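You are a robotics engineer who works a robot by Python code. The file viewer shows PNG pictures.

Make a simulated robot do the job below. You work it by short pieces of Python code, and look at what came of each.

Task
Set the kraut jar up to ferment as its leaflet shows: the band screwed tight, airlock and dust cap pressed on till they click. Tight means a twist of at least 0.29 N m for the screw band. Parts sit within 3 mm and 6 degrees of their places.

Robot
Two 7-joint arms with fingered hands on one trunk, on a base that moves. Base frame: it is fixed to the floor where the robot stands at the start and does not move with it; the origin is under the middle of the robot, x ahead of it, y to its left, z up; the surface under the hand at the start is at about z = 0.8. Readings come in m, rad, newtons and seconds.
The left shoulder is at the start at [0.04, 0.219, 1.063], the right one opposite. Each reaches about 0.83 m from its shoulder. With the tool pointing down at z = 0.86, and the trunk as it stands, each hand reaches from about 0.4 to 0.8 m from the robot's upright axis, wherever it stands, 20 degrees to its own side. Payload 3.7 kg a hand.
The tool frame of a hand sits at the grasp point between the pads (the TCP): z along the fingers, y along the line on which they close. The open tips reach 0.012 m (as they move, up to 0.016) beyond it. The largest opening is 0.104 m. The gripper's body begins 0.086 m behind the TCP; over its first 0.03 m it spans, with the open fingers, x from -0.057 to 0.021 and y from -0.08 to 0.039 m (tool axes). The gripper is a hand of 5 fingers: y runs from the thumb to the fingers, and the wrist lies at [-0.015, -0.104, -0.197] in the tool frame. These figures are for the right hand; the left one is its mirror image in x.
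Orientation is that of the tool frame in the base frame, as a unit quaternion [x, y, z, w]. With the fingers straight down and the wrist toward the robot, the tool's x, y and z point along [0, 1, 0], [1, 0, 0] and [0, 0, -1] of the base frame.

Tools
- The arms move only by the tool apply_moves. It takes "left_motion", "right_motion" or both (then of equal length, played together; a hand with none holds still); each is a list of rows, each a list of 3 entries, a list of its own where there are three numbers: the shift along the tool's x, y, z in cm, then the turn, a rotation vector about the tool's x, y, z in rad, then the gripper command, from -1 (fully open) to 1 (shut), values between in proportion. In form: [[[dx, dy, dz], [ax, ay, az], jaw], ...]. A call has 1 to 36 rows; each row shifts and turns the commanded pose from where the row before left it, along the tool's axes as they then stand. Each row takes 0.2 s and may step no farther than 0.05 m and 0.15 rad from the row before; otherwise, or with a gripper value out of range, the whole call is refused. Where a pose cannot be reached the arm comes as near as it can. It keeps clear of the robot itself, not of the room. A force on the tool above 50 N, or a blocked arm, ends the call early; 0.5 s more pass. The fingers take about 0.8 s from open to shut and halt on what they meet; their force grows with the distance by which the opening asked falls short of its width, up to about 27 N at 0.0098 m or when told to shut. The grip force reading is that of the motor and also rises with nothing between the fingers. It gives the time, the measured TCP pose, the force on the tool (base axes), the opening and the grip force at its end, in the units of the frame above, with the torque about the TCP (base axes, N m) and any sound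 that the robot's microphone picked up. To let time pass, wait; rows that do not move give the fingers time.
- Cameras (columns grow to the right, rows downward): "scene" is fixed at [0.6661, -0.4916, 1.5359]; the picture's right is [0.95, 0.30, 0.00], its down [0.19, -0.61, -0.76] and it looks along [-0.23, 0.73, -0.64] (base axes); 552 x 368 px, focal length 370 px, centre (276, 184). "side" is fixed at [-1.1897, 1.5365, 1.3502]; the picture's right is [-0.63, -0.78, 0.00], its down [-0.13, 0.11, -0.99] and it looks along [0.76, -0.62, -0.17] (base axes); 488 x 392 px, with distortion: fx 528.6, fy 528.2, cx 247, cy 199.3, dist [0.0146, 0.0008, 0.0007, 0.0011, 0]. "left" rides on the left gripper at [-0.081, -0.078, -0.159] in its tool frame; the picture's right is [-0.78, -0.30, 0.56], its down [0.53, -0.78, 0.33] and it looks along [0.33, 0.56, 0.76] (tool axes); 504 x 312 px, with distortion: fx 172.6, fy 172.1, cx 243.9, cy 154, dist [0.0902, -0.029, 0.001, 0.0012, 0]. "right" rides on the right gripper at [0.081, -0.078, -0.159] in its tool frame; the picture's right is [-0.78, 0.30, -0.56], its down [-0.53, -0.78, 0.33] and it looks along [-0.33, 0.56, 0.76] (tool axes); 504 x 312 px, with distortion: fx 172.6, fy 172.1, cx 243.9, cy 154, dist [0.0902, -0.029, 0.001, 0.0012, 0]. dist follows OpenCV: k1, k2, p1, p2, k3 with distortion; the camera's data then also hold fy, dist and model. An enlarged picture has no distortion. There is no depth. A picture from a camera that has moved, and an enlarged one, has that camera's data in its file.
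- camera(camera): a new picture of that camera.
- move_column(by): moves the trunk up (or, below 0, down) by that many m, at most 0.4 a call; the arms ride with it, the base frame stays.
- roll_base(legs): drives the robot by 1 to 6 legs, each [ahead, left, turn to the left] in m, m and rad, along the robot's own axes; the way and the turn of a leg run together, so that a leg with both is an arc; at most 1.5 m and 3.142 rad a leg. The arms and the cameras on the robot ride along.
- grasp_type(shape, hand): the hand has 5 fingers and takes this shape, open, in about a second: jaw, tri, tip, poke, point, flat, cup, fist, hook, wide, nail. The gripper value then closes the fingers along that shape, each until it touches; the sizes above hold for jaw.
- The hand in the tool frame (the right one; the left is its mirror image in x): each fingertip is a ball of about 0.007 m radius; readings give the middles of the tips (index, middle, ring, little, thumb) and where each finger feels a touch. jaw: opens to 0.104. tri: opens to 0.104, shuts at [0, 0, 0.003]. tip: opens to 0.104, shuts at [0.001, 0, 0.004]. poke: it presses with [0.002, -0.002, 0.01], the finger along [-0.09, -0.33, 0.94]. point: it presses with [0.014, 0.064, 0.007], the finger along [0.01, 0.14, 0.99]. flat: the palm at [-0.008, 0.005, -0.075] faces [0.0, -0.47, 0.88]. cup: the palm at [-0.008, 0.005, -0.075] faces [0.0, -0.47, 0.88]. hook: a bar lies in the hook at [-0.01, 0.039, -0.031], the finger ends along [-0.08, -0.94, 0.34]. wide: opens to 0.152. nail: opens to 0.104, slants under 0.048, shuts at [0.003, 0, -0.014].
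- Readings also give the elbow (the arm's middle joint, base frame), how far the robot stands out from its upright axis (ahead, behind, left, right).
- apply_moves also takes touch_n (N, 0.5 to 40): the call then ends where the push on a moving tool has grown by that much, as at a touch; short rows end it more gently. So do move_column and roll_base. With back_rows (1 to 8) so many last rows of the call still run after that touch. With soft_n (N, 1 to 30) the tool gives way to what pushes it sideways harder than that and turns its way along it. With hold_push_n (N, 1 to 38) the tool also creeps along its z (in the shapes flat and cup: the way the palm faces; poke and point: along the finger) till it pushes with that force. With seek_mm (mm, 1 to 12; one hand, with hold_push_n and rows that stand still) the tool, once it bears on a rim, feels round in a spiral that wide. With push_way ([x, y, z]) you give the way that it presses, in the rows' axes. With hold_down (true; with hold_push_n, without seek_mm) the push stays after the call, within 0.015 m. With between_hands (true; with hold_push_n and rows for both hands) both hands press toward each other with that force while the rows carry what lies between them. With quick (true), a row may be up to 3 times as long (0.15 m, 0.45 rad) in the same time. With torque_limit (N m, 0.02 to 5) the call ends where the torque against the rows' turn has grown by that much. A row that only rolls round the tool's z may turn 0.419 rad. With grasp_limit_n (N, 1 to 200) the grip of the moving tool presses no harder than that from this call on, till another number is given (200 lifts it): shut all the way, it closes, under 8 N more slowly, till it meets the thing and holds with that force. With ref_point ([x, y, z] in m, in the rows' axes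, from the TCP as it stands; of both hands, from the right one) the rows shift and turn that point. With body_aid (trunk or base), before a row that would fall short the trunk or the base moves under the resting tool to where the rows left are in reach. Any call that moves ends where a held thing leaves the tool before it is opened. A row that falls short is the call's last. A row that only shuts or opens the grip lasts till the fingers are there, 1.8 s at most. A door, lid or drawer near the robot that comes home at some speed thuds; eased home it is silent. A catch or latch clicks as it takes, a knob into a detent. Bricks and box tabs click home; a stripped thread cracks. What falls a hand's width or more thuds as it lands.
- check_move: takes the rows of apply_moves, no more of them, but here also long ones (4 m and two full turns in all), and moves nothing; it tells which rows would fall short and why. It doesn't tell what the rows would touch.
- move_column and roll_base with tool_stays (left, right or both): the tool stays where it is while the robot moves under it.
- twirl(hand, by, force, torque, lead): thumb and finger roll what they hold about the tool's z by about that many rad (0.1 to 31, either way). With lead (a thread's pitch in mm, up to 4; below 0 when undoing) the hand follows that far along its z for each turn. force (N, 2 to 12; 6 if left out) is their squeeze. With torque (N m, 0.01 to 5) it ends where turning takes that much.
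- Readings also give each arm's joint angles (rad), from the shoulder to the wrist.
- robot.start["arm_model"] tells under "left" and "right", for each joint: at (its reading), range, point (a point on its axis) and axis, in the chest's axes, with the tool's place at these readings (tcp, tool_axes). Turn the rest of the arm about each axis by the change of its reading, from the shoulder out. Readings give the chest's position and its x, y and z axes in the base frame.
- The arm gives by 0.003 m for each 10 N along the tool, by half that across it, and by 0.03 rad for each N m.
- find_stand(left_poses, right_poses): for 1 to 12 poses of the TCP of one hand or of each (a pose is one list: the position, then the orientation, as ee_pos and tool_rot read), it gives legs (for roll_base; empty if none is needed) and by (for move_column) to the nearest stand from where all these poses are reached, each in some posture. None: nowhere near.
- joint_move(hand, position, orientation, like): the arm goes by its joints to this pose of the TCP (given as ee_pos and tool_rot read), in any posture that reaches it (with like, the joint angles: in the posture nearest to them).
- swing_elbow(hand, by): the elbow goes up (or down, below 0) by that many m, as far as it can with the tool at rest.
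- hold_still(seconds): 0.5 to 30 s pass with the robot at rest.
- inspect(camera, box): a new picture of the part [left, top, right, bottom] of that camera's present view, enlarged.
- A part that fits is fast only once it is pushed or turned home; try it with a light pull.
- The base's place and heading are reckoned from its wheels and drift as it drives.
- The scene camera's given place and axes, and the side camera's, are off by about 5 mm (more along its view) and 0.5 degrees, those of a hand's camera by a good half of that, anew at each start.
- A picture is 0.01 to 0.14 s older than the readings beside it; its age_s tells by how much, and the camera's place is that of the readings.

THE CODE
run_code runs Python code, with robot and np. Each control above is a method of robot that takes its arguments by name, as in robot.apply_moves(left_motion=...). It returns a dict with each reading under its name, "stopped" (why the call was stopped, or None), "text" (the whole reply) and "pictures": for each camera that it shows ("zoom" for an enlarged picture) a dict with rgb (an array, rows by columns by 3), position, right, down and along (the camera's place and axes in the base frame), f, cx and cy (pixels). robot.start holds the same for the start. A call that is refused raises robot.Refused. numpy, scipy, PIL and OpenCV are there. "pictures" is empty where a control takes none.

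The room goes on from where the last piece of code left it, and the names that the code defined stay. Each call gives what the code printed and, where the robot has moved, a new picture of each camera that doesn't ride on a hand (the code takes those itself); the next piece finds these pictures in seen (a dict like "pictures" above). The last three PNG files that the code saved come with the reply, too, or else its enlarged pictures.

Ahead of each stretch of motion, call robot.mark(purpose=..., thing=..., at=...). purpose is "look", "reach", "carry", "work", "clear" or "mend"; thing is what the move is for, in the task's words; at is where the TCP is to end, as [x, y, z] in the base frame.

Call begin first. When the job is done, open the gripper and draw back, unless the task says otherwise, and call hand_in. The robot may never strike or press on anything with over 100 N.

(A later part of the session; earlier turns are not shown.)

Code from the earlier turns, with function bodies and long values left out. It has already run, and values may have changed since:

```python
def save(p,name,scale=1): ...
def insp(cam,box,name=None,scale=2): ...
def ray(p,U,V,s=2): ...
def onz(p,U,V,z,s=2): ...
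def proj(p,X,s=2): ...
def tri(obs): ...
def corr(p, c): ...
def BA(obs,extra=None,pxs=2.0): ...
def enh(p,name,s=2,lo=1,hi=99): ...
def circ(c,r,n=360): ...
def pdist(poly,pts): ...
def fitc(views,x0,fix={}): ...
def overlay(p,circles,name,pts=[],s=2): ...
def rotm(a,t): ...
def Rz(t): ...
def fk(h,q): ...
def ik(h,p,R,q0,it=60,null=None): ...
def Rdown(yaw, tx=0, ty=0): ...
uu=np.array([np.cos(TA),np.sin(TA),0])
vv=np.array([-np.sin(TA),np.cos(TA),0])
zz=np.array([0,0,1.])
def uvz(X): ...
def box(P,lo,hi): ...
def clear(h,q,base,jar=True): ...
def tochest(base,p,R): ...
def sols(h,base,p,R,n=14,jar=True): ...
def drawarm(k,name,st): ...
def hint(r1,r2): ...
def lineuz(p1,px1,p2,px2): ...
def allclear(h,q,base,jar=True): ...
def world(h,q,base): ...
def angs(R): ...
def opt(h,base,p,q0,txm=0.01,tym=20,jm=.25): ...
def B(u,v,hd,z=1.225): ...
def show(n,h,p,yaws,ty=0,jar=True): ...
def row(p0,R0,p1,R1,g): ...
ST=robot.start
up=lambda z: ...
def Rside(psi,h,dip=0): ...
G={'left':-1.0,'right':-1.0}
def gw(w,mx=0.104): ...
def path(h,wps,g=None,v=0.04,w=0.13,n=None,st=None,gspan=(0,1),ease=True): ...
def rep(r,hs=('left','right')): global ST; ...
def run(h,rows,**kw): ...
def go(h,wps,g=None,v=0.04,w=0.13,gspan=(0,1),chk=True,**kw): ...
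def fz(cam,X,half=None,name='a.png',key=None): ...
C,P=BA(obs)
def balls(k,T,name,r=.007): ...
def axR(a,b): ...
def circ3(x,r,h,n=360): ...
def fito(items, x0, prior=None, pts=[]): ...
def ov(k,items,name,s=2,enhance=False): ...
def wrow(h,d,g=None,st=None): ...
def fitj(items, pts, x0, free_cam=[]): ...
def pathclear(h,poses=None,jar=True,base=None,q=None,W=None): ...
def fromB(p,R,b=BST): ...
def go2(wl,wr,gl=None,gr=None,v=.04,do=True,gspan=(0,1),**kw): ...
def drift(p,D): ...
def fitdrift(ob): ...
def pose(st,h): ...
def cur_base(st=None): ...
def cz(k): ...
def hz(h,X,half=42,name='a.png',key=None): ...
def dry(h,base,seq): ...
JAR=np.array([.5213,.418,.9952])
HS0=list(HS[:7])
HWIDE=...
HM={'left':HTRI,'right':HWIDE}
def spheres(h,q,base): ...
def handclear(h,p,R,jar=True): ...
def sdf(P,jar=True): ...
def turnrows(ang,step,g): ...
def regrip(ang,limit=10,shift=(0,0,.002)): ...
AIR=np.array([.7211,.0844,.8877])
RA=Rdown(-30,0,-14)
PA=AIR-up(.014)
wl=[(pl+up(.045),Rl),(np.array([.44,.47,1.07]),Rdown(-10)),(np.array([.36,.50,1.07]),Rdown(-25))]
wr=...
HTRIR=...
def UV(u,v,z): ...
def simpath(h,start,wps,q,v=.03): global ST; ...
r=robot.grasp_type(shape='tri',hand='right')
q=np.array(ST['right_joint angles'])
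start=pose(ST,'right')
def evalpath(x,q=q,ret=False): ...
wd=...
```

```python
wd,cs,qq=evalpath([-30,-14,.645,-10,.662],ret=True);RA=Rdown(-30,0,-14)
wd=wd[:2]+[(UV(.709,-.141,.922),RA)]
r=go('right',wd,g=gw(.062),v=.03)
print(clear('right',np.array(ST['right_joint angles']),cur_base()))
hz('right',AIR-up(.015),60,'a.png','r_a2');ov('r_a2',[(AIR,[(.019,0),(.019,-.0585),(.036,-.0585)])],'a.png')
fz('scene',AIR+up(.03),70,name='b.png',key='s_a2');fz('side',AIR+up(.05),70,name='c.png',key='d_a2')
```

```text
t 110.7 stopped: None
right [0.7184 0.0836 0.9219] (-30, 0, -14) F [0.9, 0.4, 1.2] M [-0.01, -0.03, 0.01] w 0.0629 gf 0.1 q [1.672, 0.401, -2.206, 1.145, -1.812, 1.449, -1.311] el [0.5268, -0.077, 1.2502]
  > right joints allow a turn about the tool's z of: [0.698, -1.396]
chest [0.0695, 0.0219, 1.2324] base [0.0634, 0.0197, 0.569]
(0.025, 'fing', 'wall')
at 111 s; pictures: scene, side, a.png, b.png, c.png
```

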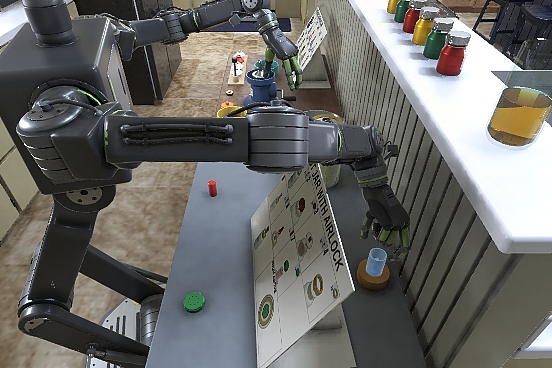

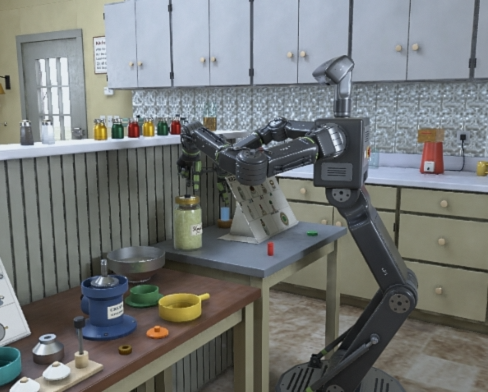

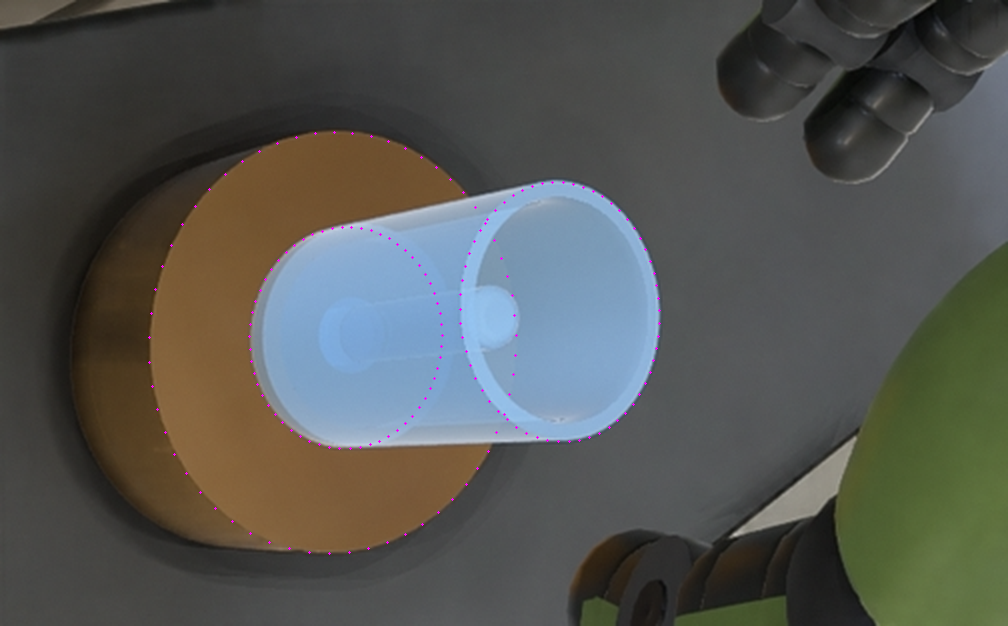

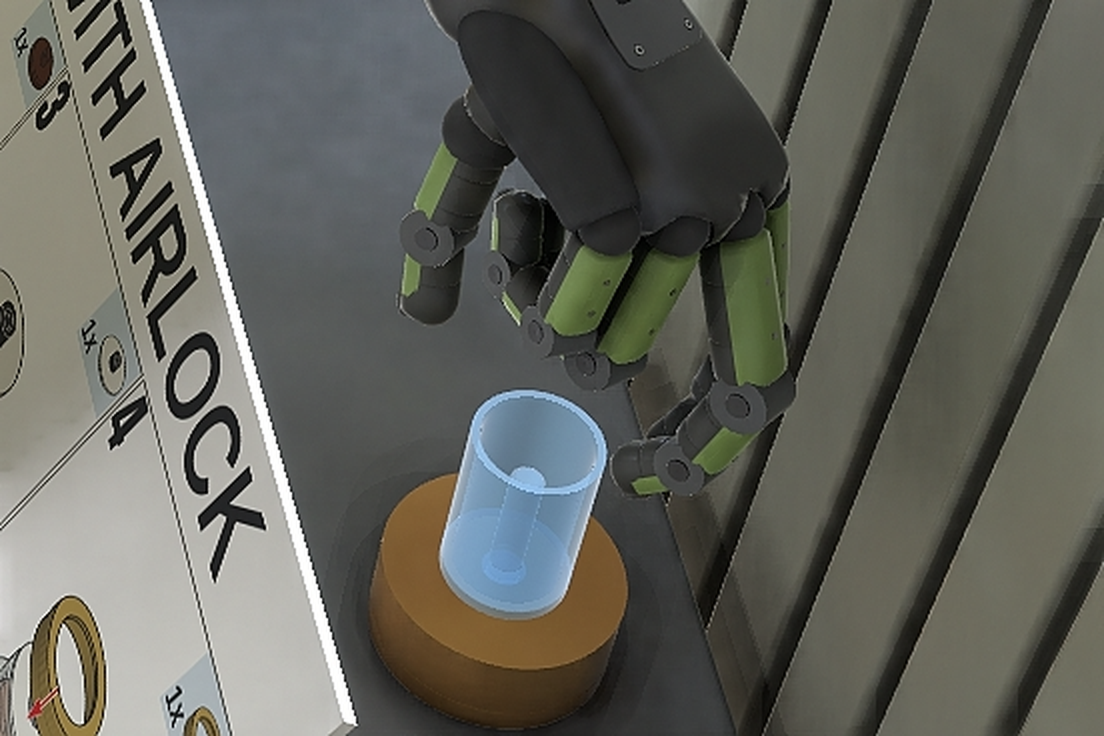

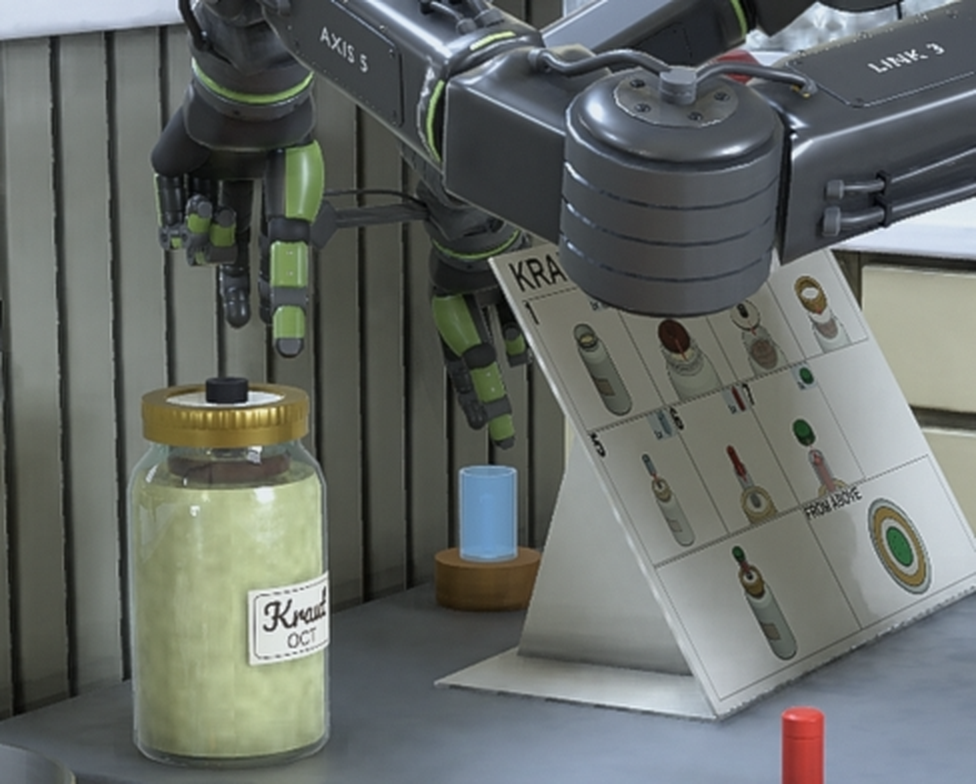

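```python
pg=np.array([AIR[0],AIR[1],.871])-.0035*RA[:,2]
rows=path('right',[(np.array([pg[0],pg[1],.90]),RA),(pg,RA)],g=gw(.054),v=.014);pathclear('right')
robot.mark(purpose='reach',thing='airlock',at=pg.tolist())
r=run('right',rows)
print(clear('right',np.array(ST['right_joint angles']),cur_base()))
if np.linalg.norm(r['right_force'])<3:
    r=run('right',[[[0,0,0],[0,0,0],1.0]],grasp_limit_n=20);print(r['right_fingertips'])
hz('right',AIR-up(.03),66,'a.png','r_a3');ov('r_a3',[(AIR,[(.019,0),(.019,-.0585),(.036,-.0585)])],'a.png')
fz('scene',AIR+up(.0),name='b.png',key='s_a3');fz('side',AIR+up(.0),name='c.png',key='d_a3')
```

```text
clear arm (0.024, 'fing', 'wall', 1) hand (0.024, 'fing', 'wall', 1) of 5 end q [ 1.56  0.35 -2.22  1.04 -1.84  1.38 -1.3 ] err 0.0
t 112.2 stopped: None
right [0.7199 0.0853 0.8756] (-30, 0, -14) F [0.3, -0.7, -0.8] M [0.01, -0.01, 0.0] w 0.0541 gf 0.1 q [1.562, 0.347, -2.218, 1.028, -1.838, 1.384, -1.307] el [0.5237, -0.0585, 1.2198]
  > right joints allow a turn about the tool's z of: [0.524, -1.396]
chest [0.0696, 0.0219, 1.2324] base [0.0634, 0.0197, 0.569]
(0.021, 'fing', 'wall')
t 113.5 stopped: None
right [0.72   0.0851 0.8759] (-30, 0, -14) F [-1.3, 0.4, 0.0] M [0.02, -0.01, -0.02] w 0.0295 gf 13.4 q [1.562, 0.349, -2.218, 1.028, -1.838, 1.384, -1.307] el [0.523, -0.061, 1.2184]
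  > left_mean force: [0.24, -0.03, -0.15]
  > right_mean force: [0.08, -0.1, 0.23]
  > right_touch: [[0.0076, 0.0164, 0.0045], [-0.0079, 0.0138, 0.0042], -, -, [0.0019, -0.021, 0.0033]]
  > right joints allow a turn about the tool's z of: [0.524, -1.396]
chest [0.0695, 0.0218, 1.2324] base [0.0634, 0.0197, 0.569]
[[0.0092, 0.0204, 0.0041], [-0.0095, 0.0194, 0.0041], [-0.0252, -0.007, -0.0571], [-0.0367, -0.0078, -0.0619], [0.0001, -0.0263, 0.0032]]
at 113 s; pictures: scene, side, a.png, b.png, c.png
```

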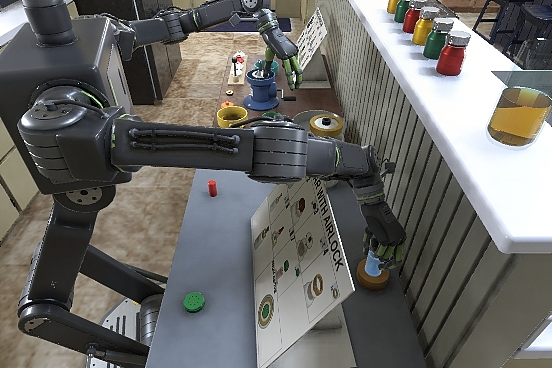

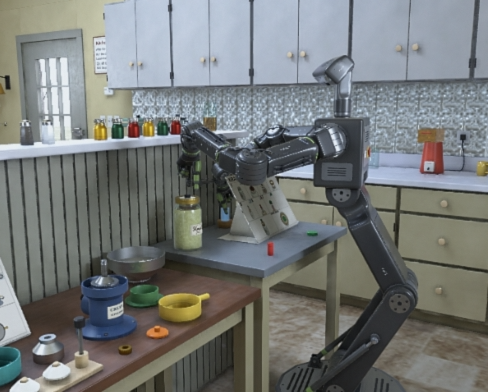

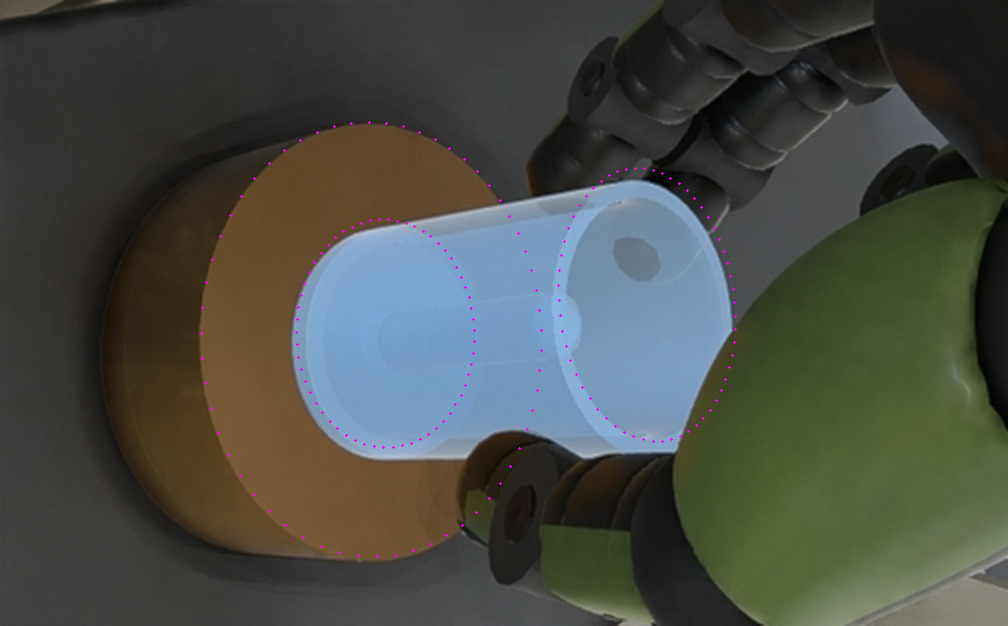

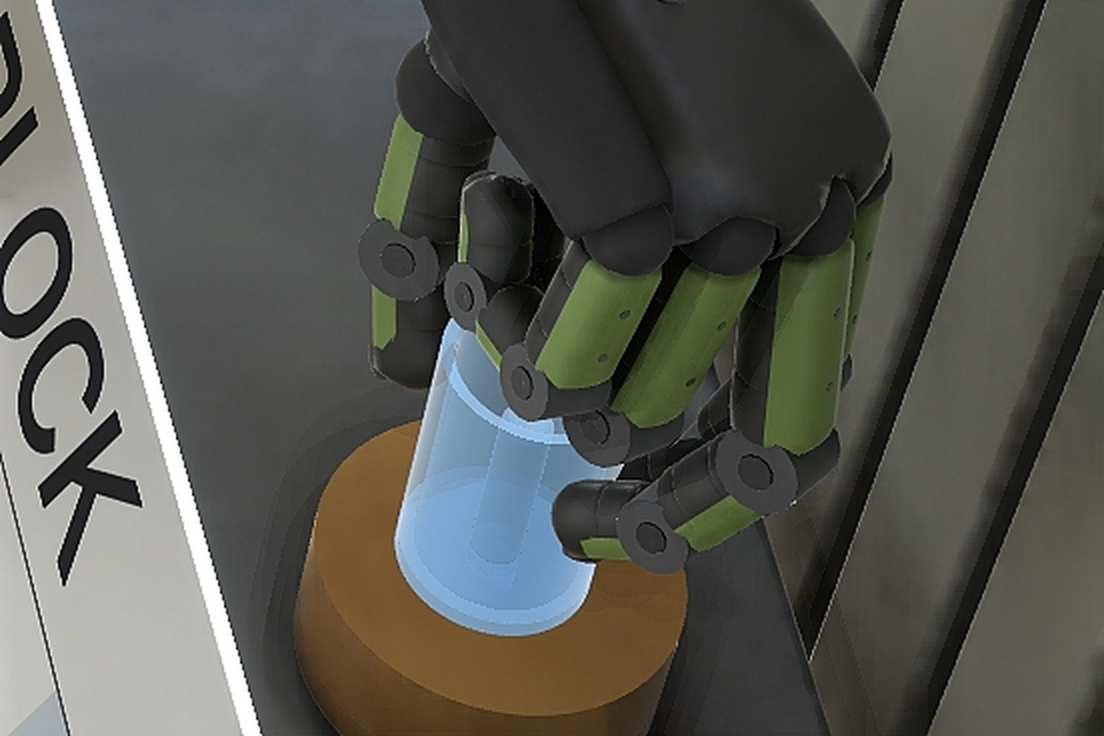

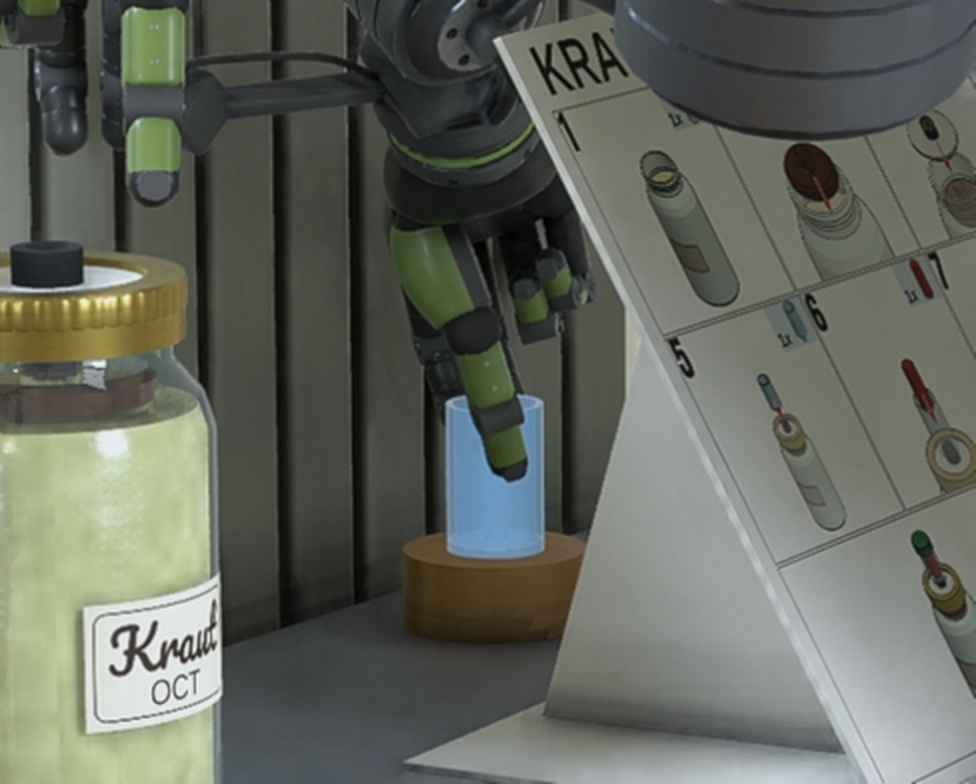

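```python
print(tri([(cz('l_j1'),485,303),(cz('d_j1'),486,354),(cz('s_j1'),570,320)]),onz(cz('l_j1'),485,303,1.0096))
GR=np.array([.5222,.4190,1.0096])
pr,Rr=pose(ST,'right');YA=35;RJ=Rdown(YA,0,-14)
axis_t=np.array([.0008,-.002,.0035])
ph=np.array([GR[0],GR[1],1.094])-RJ@axis_t
wr=[(pr+up(.04),Rr),(UV(.667,-.115,1.02),RA),(UV(.645,-.03,1.105),Rdown(-25,0,-14)),(UV(.628,.15,1.11),Rdown(15,0,-14)),(ph,RJ)]
RED=P['red'].copy();YR=-58
wl=[(np.array([.30,.38,1.0]),Rdown(-45)),(RED+[.005,.015,.07],Rdown(YR)),(RED+up(.04),Rdown(YR))]
go2(wl,wr,gl=gw(.046),v=.033,do=False)
print([handclear('right',*pp)[0] for pp in path.poses])
```

```text
(array([0.5223, 0.4191, 1.0099]), [np.float64(0.9), np.float64(0.4), np.float64(0.5)]) [0.5238 0.4194 1.0096]
clear arm (0.063, 'fing', 'red', 18) hand (0.063, 'fing', 'red', 18) of 19 end q [ 0.67  1.   -1.2   2.33  1.22 -0.98 -0.44] err 0.0001
clear arm (0.024, 'cam', 'counter', 5) hand (0.024, 'cam', 'counter', 5) of 19 end q [ 1.87 -0.25 -1.9   0.88 -1.77  1.33 -2.09] err 0.0
arm-arm 0.206 every row is in reach
[0.025, 0.026, 0.034, 0.049, 0.031, 0.024, 0.031, 0.038, 0.044, 0.048, 0.048, 0.047, 0.053, 0.061, 0.061, 0.063, 0.067, 0.07, 0.07]
at 113 s; pictures: scene, side
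```

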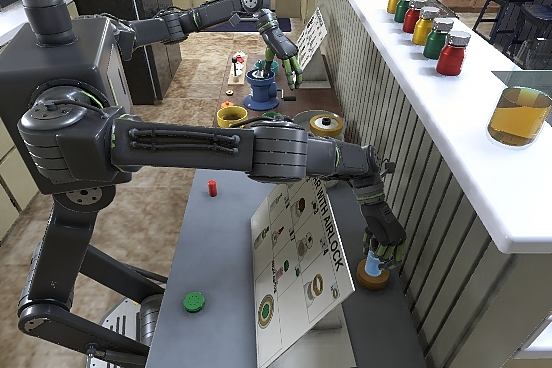

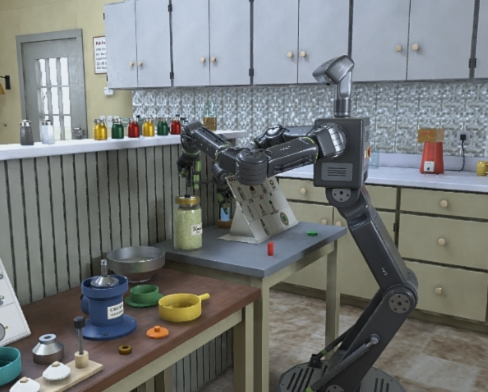

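```python
robot.mark(purpose='carry',thing='airlock',at=[.522,.419,1.058])
r=run('right',[wrow('right',[0,0,z]) for z in (.005,.01,.012,.011)])
hz('right',AIR,70,'a.png','r_a4');fz('scene',AIR+up(.0),name='b.png',key='s_a4');fz('side',AIR+up(.0),name='c.png',key='d_a4')
```

```text
t 114.8 stopped: None
right [0.7217 0.0853 0.9115] (-30, 0, -14) F [0.9, -1.0, -0.6] M [-0.02, 0.01, -0.01] w 0.0279 gf 14.1 q [1.641, 0.382, -2.204, 1.098, -1.822, 1.438, -1.323] el [0.5246, -0.0705, 1.242]
  > right_touch: [[0.0087, 0.0167, 0.0055], [-0.0064, 0.015, 0.0046], -, -, [0.0019, -0.0184, 0.0029]]
  > right joints allow a turn about the tool's z of: [0.524, -1.396]
chest [0.0694, 0.0219, 1.2324] base [0.0634, 0.0197, 0.569]
at 115 s; pictures: scene, side, a.png, b.png, c.png
```

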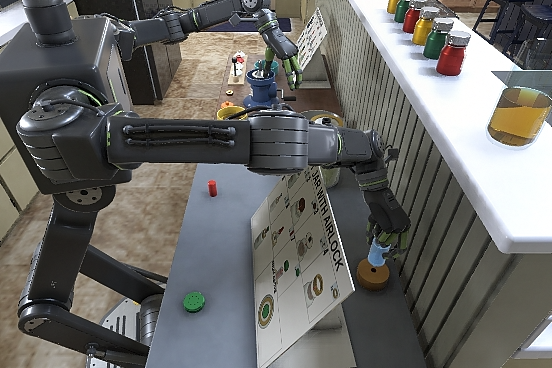

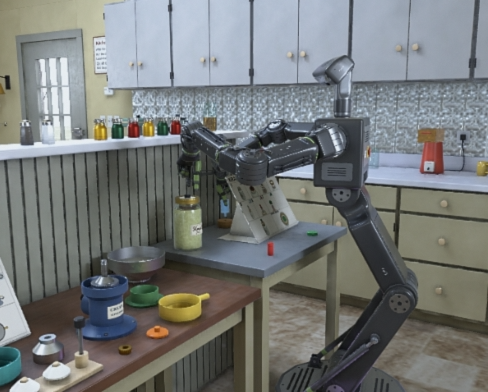

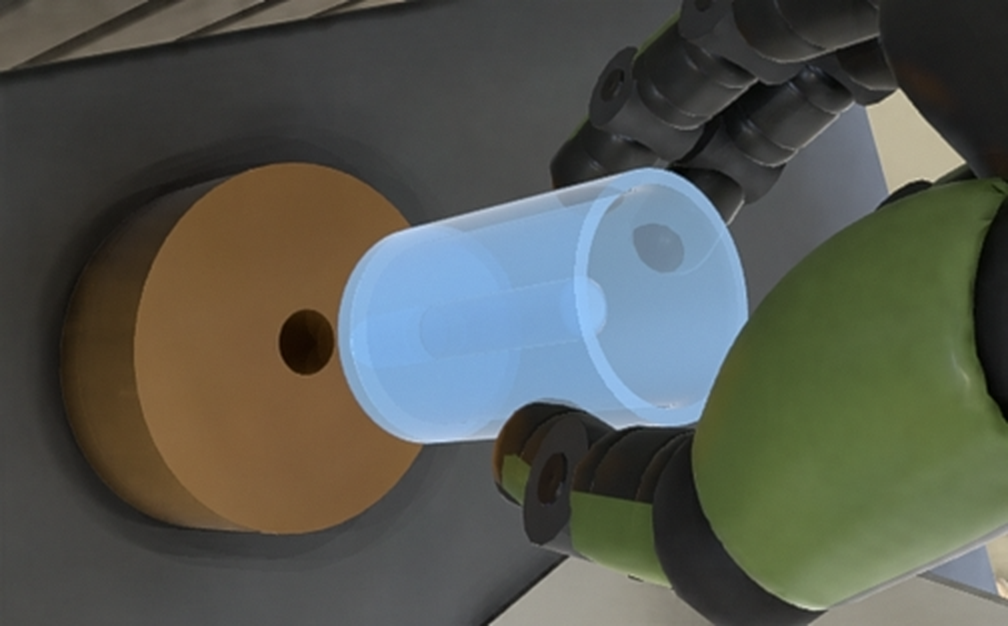

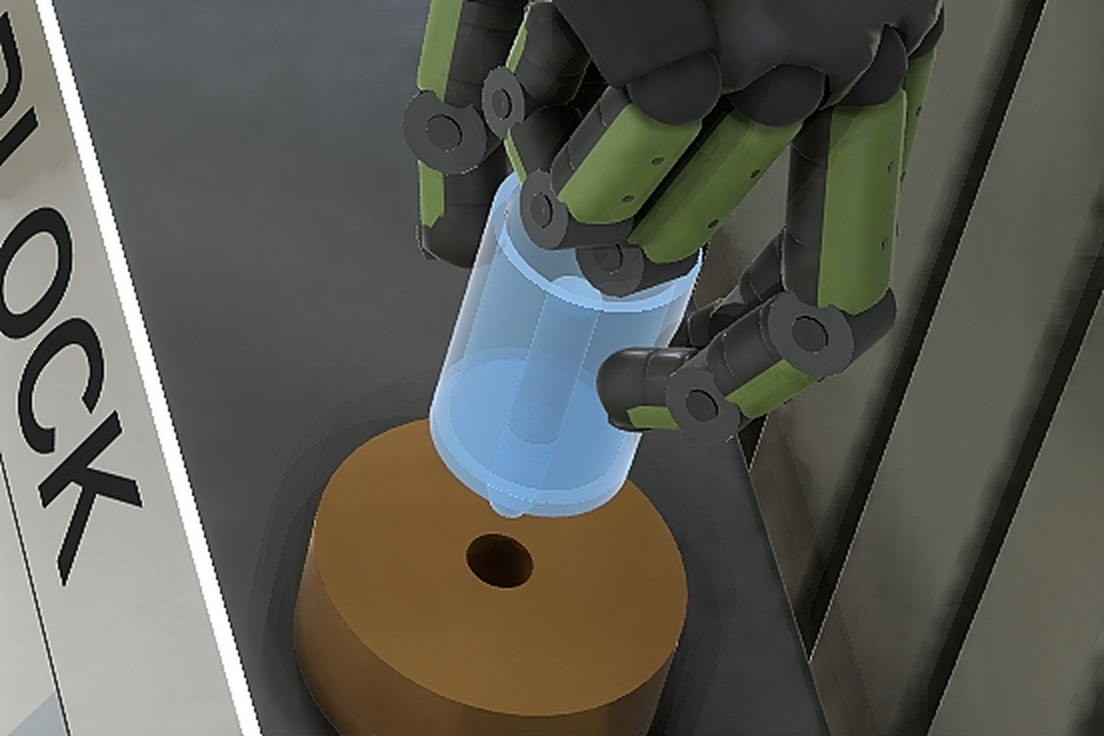

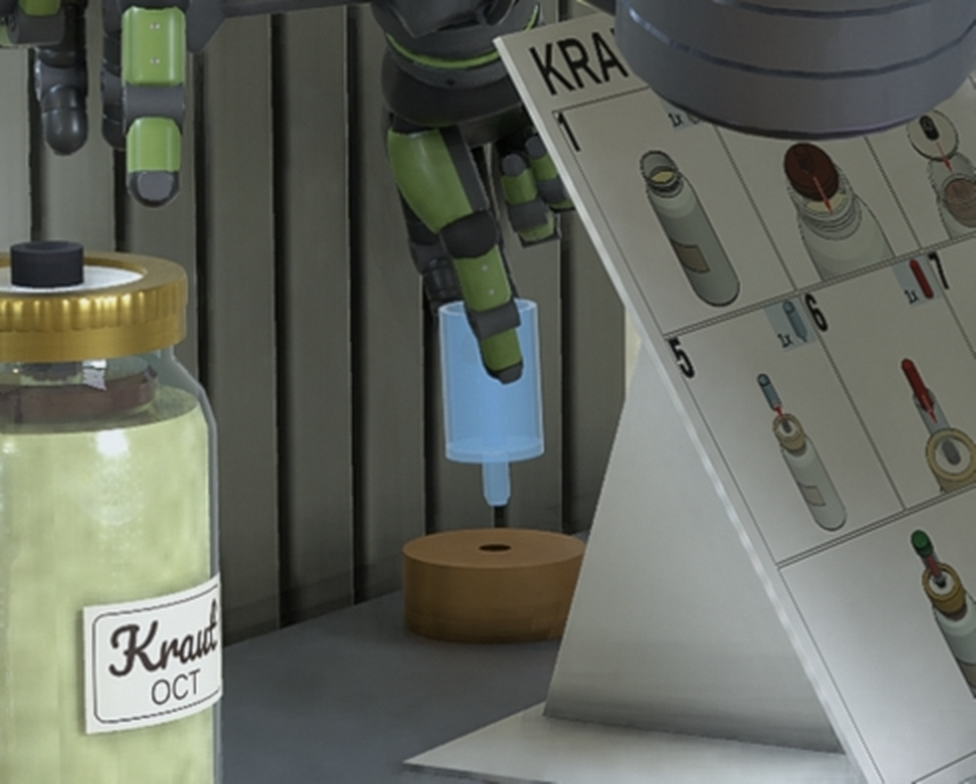

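```python
xa=fito([('r_a4',.019,0,[(575,280),(655,167),(747,305),(672,425)]),('r_a4',.019,-.0585,[(339,335),(370,415),(362,262)]),('s_a4',.019,0,[(497,200),(622,311)]),('s_a4',.019,-.0585,[(430,420),(555,517),(620,492)]),('d_a4',.019,0,[(439,305),(538,303)]),('d_a4',.019,-.0585,[(446,456),(543,451),(495,463)])],[.722,.085,.924,0,0],pts=[('d_a4',-.0785,(498,504))])
ac=[(.019,0),(.019,-.0585),(.003,-.0785),(.0047,-.074)]
for k,n in zip(('r_a4','s_a4','d_a4'),'abc'): ov(k,[(xa,ac)],n+'.png')
pr,Rr=pose(ST,'right');nA=Rr.T@axR(*xa[3:])[:,2];tipA=Rr.T@(xa[:3]-.0785*axR(*xa[3:])[:,2]-pr);print(nA,tipA)
```

```text
fit [0.7225 0.0861 0.9262] normal [0.0471 0.0295 0.9985] tilt deg 3.2 sd [0.1 0.2 0.1 4.  3.8] res [-0.3  2.  -2.4 -2.  -1.6 -4.4 -0.4  3.2 -0.6  1.6 -2.3 -2.1 -0.1  2.9  2.2  0.3  3.3  1.4 -2.7]
[-0.1966  0.0303 -0.98  ] [ 0.0129 -0.002   0.0624]
at 115 s; pictures: a.png, b.png, c.png
```

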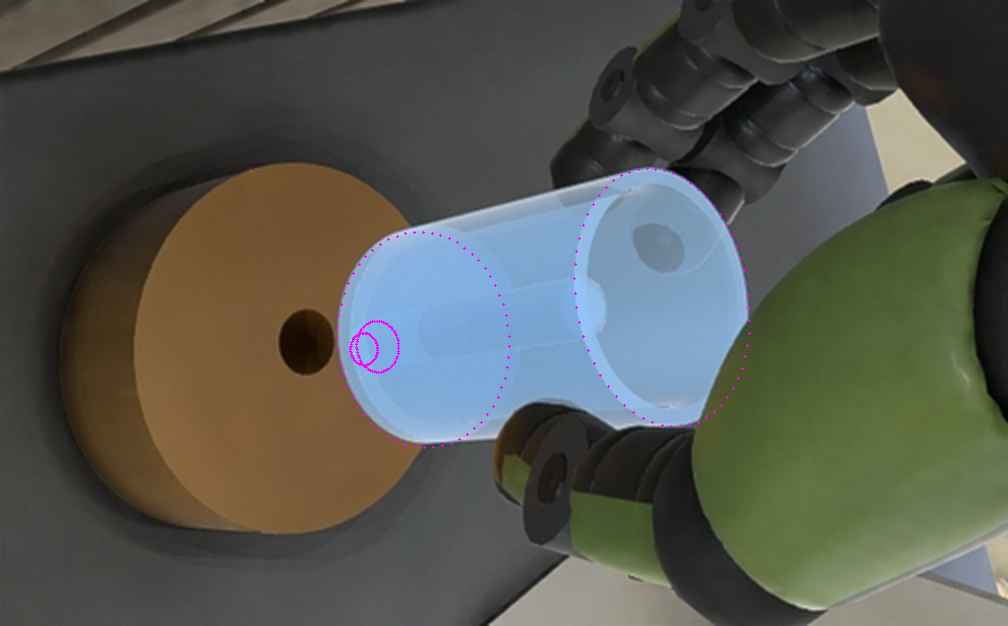

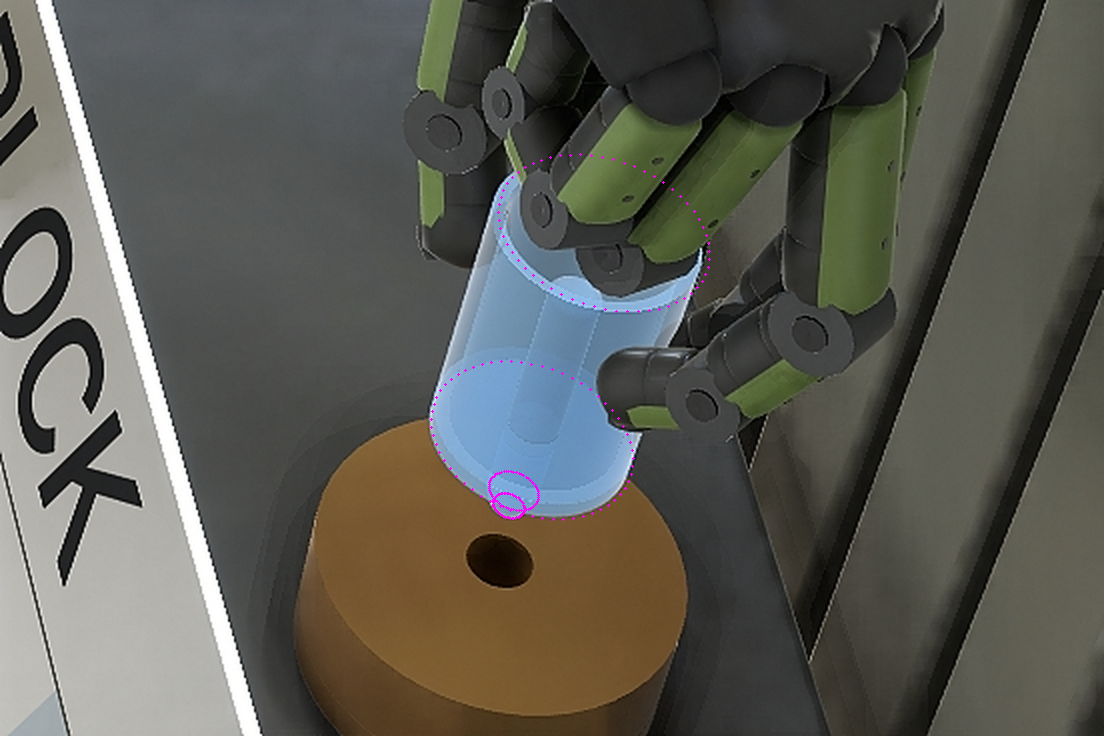

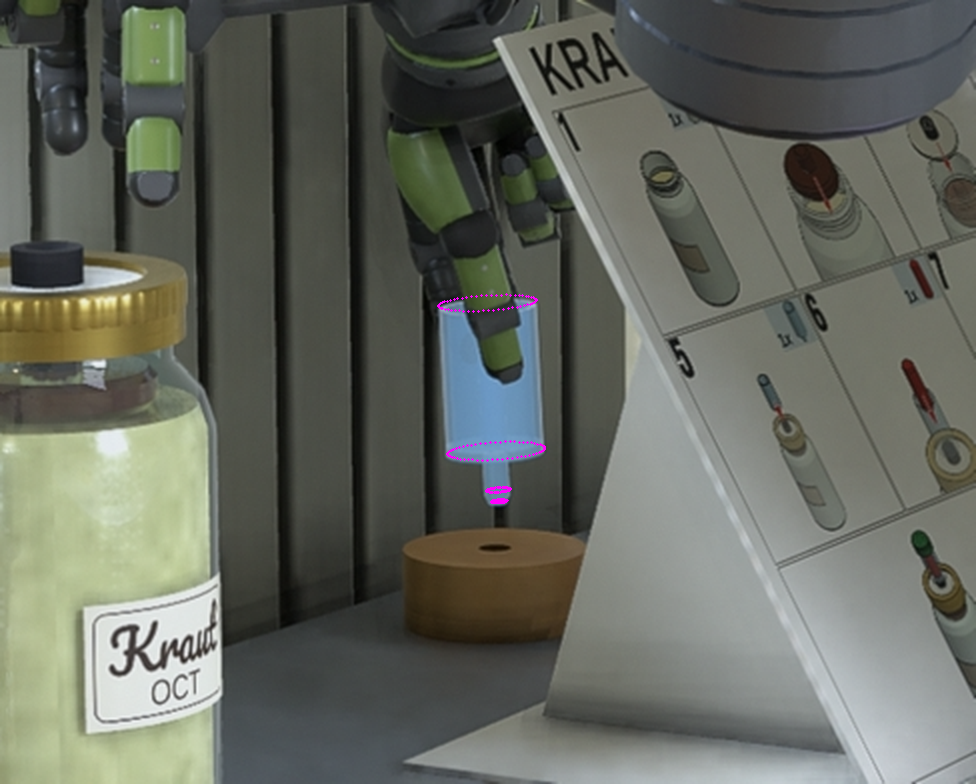

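```python
def upright(R,n):
    a=R@n;ax=np.cross(a,zz);s=np.linalg.norm(ax);return rotm(ax,np.arctan2(s,a@zz))@R if s>1e-9 else R
RJ=upright(Rdown(YA,0,-14),nA);ph=GR+up(.007)-RJ@tipA;print(ph,angs(RJ))
wr=[(UV(.667,-.115,1.02),RA),(UV(.645,-.03,1.10),Rdown(-25,0,-14)),(UV(.628,.15,1.10),Rdown(15,0,-13)),(ph,RJ)]
r=go2(wl,wr,gl=gw(.046),v=.033)
hz('right',GR+up(.03),70,'a.png','r_a5');fz('scene',GR+up(.02),name='b.png',key='s_a5');fz('side',GR+up(.02),name='c.png',key='d_a5')
```

```text
[0.5225 0.4188 1.0803] (35, -2, -11)
clear arm (0.063, 'fing', 'red', 16) hand (0.063, 'fing', 'red', 16) of 17 end q [ 0.67  1.   -1.2   2.33  1.22 -0.98 -0.44] err 0.0
clear arm (0.025, 'cam', 'counter', 4) hand (0.025, 'cam', 'counter', 4) of 17 end q [ 1.85 -0.19 -1.92  0.99 -1.82  1.28 -1.98] err 0.0
arm-arm 0.196 every row is in reach
t 118.7 stopped: None
left [0.2294 0.2452 0.8844] (-58, 0, 0) F [0.2, -0.3, 0.4] M [0.03, 0.01, 0.0] w 0.0449 gf 0.1 q [0.675, 0.995, -1.19, 2.332, 1.21, -0.993, -0.422] el [-0.0523, 0.5098, 1.0897]
right [0.5235 0.4182 1.0785] (35, -2, -11) F [-0.6, -0.8, 0.0] M [0.0, -0.01, -0.01] w 0.0264 gf 14.2 q [1.716, -0.155, -1.662, 0.99, -2.079, 1.415, -2.042] el [0.442, 0.0775, 1.274]
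  > right_touch: [[0.008, 0.0161, 0.0039], [-0.0072, 0.0142, 0.0036], -, -, [0.0011, -0.0196, 0.0029]]
  > left joints allow a turn about the tool's z of: [4.189, -0.524]
  > right joints allow a turn about the tool's z of: [0.524, -0.698]
chest [0.0661, 0.0228, 1.232] base [0.0634, 0.0197, 0.569]
at 119 s; pictures: scene, side, a.png, b.png, c.png
```

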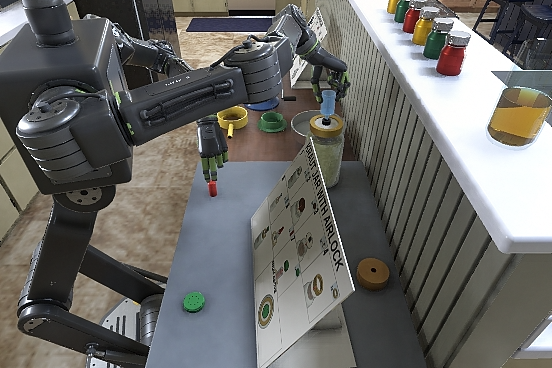

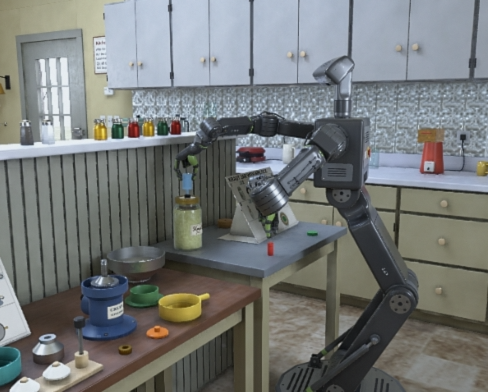

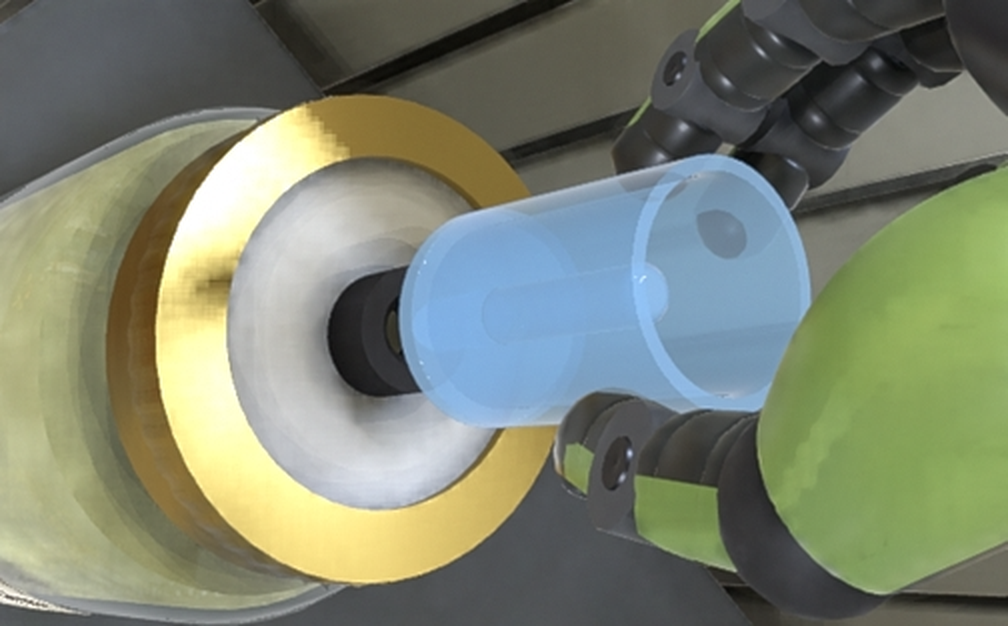

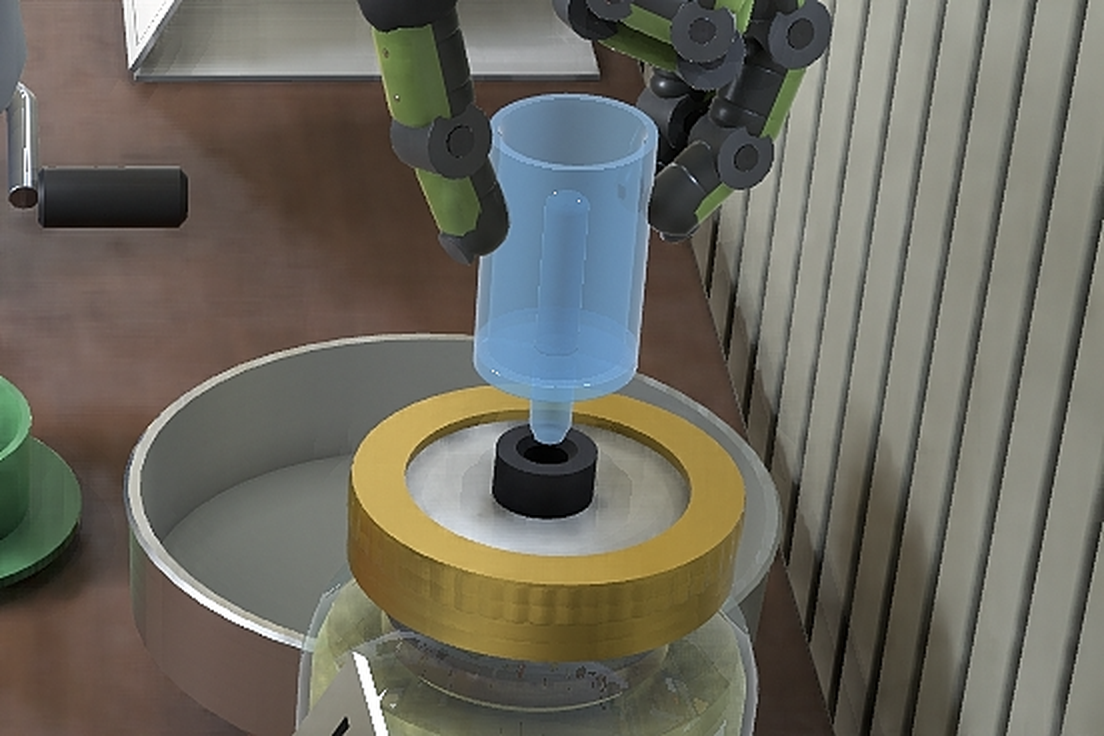

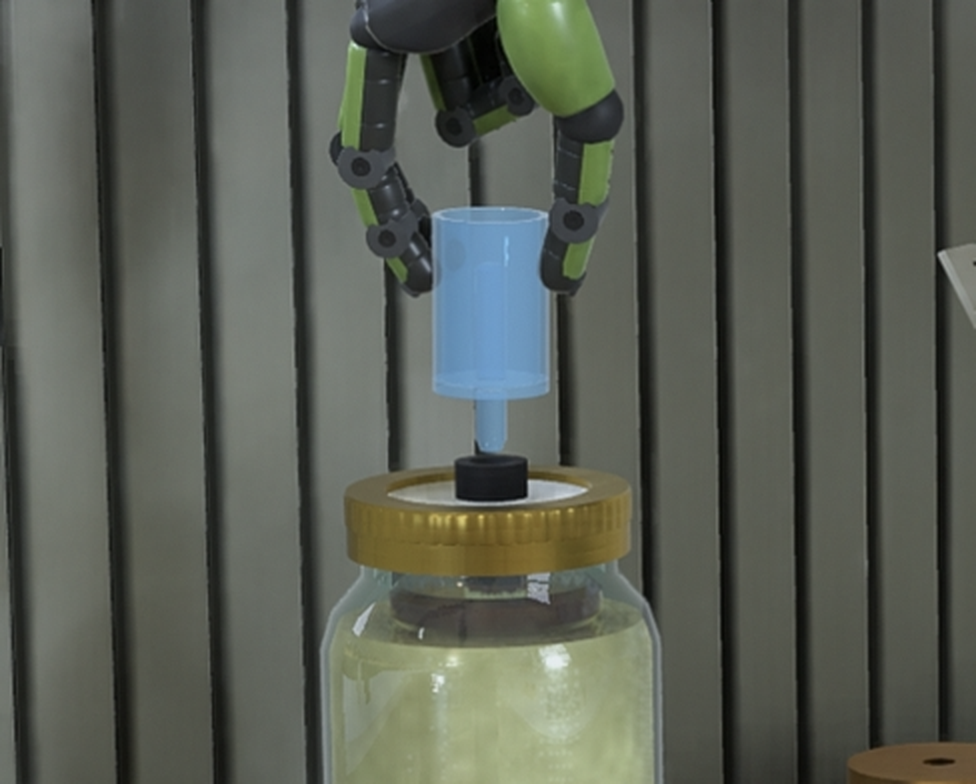

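```python
xa=fito([('s_a5',.019,0,[(490,125),(658,135),(570,94),(578,170)]),('s_a5',.019,-.0585,[(473,352),(638,366),(560,402)]),('d_a5',.019,0,[(432,215),(549,213)]),('d_a5',.019,-.0585,[(433,391),(550,389),(491,400)])],[.522,.419,1.09,0,0],pts=[('d_a5',-.0785,(491.5,451)),('s_a5',-.0785,(550,437))])
g_,e=tri([(cz('s_a5'),546,450),(cz('d_a5'),491,461)]);tip=xa[:3]-.0785*axR(*xa[3:])[:,2];print('grommet',g_,e,'tip',tip,(tip-g_)*1000)
xr=fito([('r_a5',.019,0,[(632,268),(713,154),(810,295),(730,409)]),('r_a5',.019,-.0585,[(399,318),(430,400),(422,245)])],xa,prior=[.003,.003,.001,.05,.05])
gr=fitc([('r_a5',[(155,330),(355,96),(360,584)])],[.522,.419,1.001,.0468],{2:1.0008});print(gr, xr[:3]-.0785*axR(*xr[3:])[:,2])
ov('r_a5',[(xr,ac),(g_,[(.012,0),(.012,-.012),(.0065,0)])],'a.png')
```

```text
fit [0.5211 0.4182 1.0916] normal [-0.0155 -0.0086  0.9998] tilt deg 1.0 sd [0.2 0.3 0.2 6.  4.6] res [-1.2 -1.1 -1.6  0.4  1.5  0.7 -1.4  0.6  0.2 -0.1  1.   0.2 -0.1 -0.5 -1.1  0.8]
grommet [0.5219 0.4193 1.0096] [np.float64(0.1), np.float64(0.1)] tip [0.5223 0.4189 1.0131] [ 0.4091 -0.4251  3.4812]
fit [0.5249 0.4183 1.0907] normal [-0.0142  0.001   0.9999] tilt deg 0.8 sd [0.5 0.2 0.5 6.3 6. ] res [ 0.2 -1.8  0.2 -1.5  0.3 -0.2  0.1  1.9  0.1 -1.3 -0.3  0. ]
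(array([0.526 , 0.4199, 1.0008, 0.0466]), np.float64(0.0)) [0.526  0.4183 1.0122]
at 119 s; pictures: a.png
```

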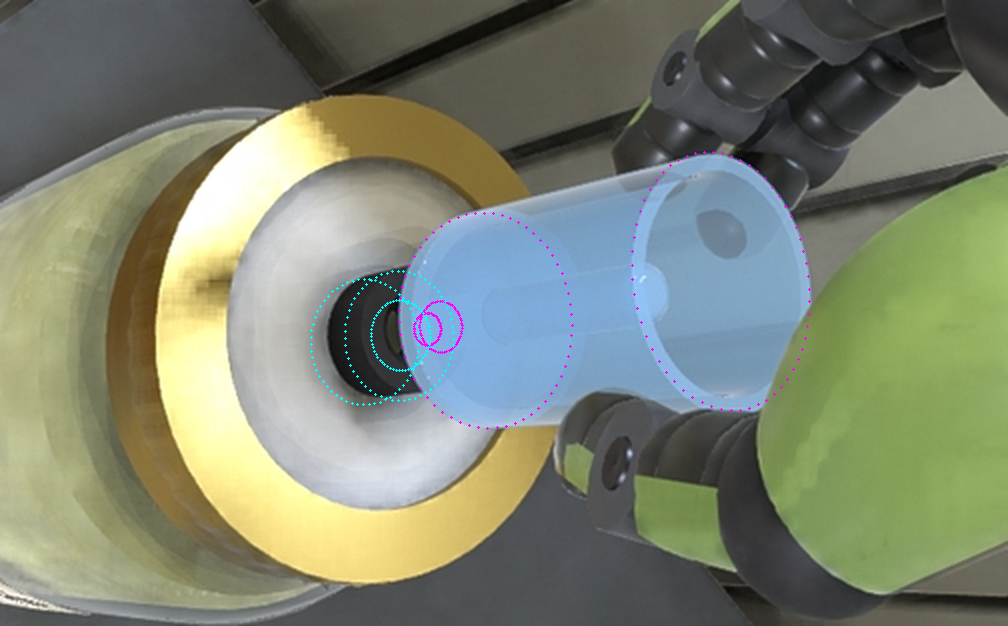

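```python
robot.mark(purpose='work',thing='airlock',at=[.523,.418,1.055])
p0,_=pose(ST,'right')
rows=[wrow('right',[-.0003,.0004,-.003])]+[wrow('right',[0,0,-.003])]*8
r=run('right',rows,touch_n=8);print(pose(ST,'right')[0]-p0)
hz('right',GR+up(.03),70,'a.png','r_a6');fz('scene',GR+up(.02),name='b.png',key='s_a6');fz('side',GR+up(.02),name='c.png',key='d_a6')
```

```text
t 121.0 stopped: None
right [0.5221 0.4206 1.0542] (35, -2, -11) F [1.2, -0.4, 2.2] M [-0.03, -0.01, -0.02] w 0.0271 gf 19.4 q [1.653, -0.164, -1.634, 0.981, -2.154, 1.417, -2.035] el [0.4392, 0.0823, 1.2544]
  > right_touch: [[0.0083, 0.0153, 0.0044], [-0.0071, 0.0146, 0.0041], -, -, [0.0008, -0.02, 0.0035]]
  > right joints allow a turn about the tool's z of: [0.524, -0.698]
chest [0.0671, 0.0216, 1.2289] base [0.0634, 0.0197, 0.569]
[-0.0014  0.0025 -0.0243]
at 121 s; pictures: scene, side, a.png, b.png, c.png
```

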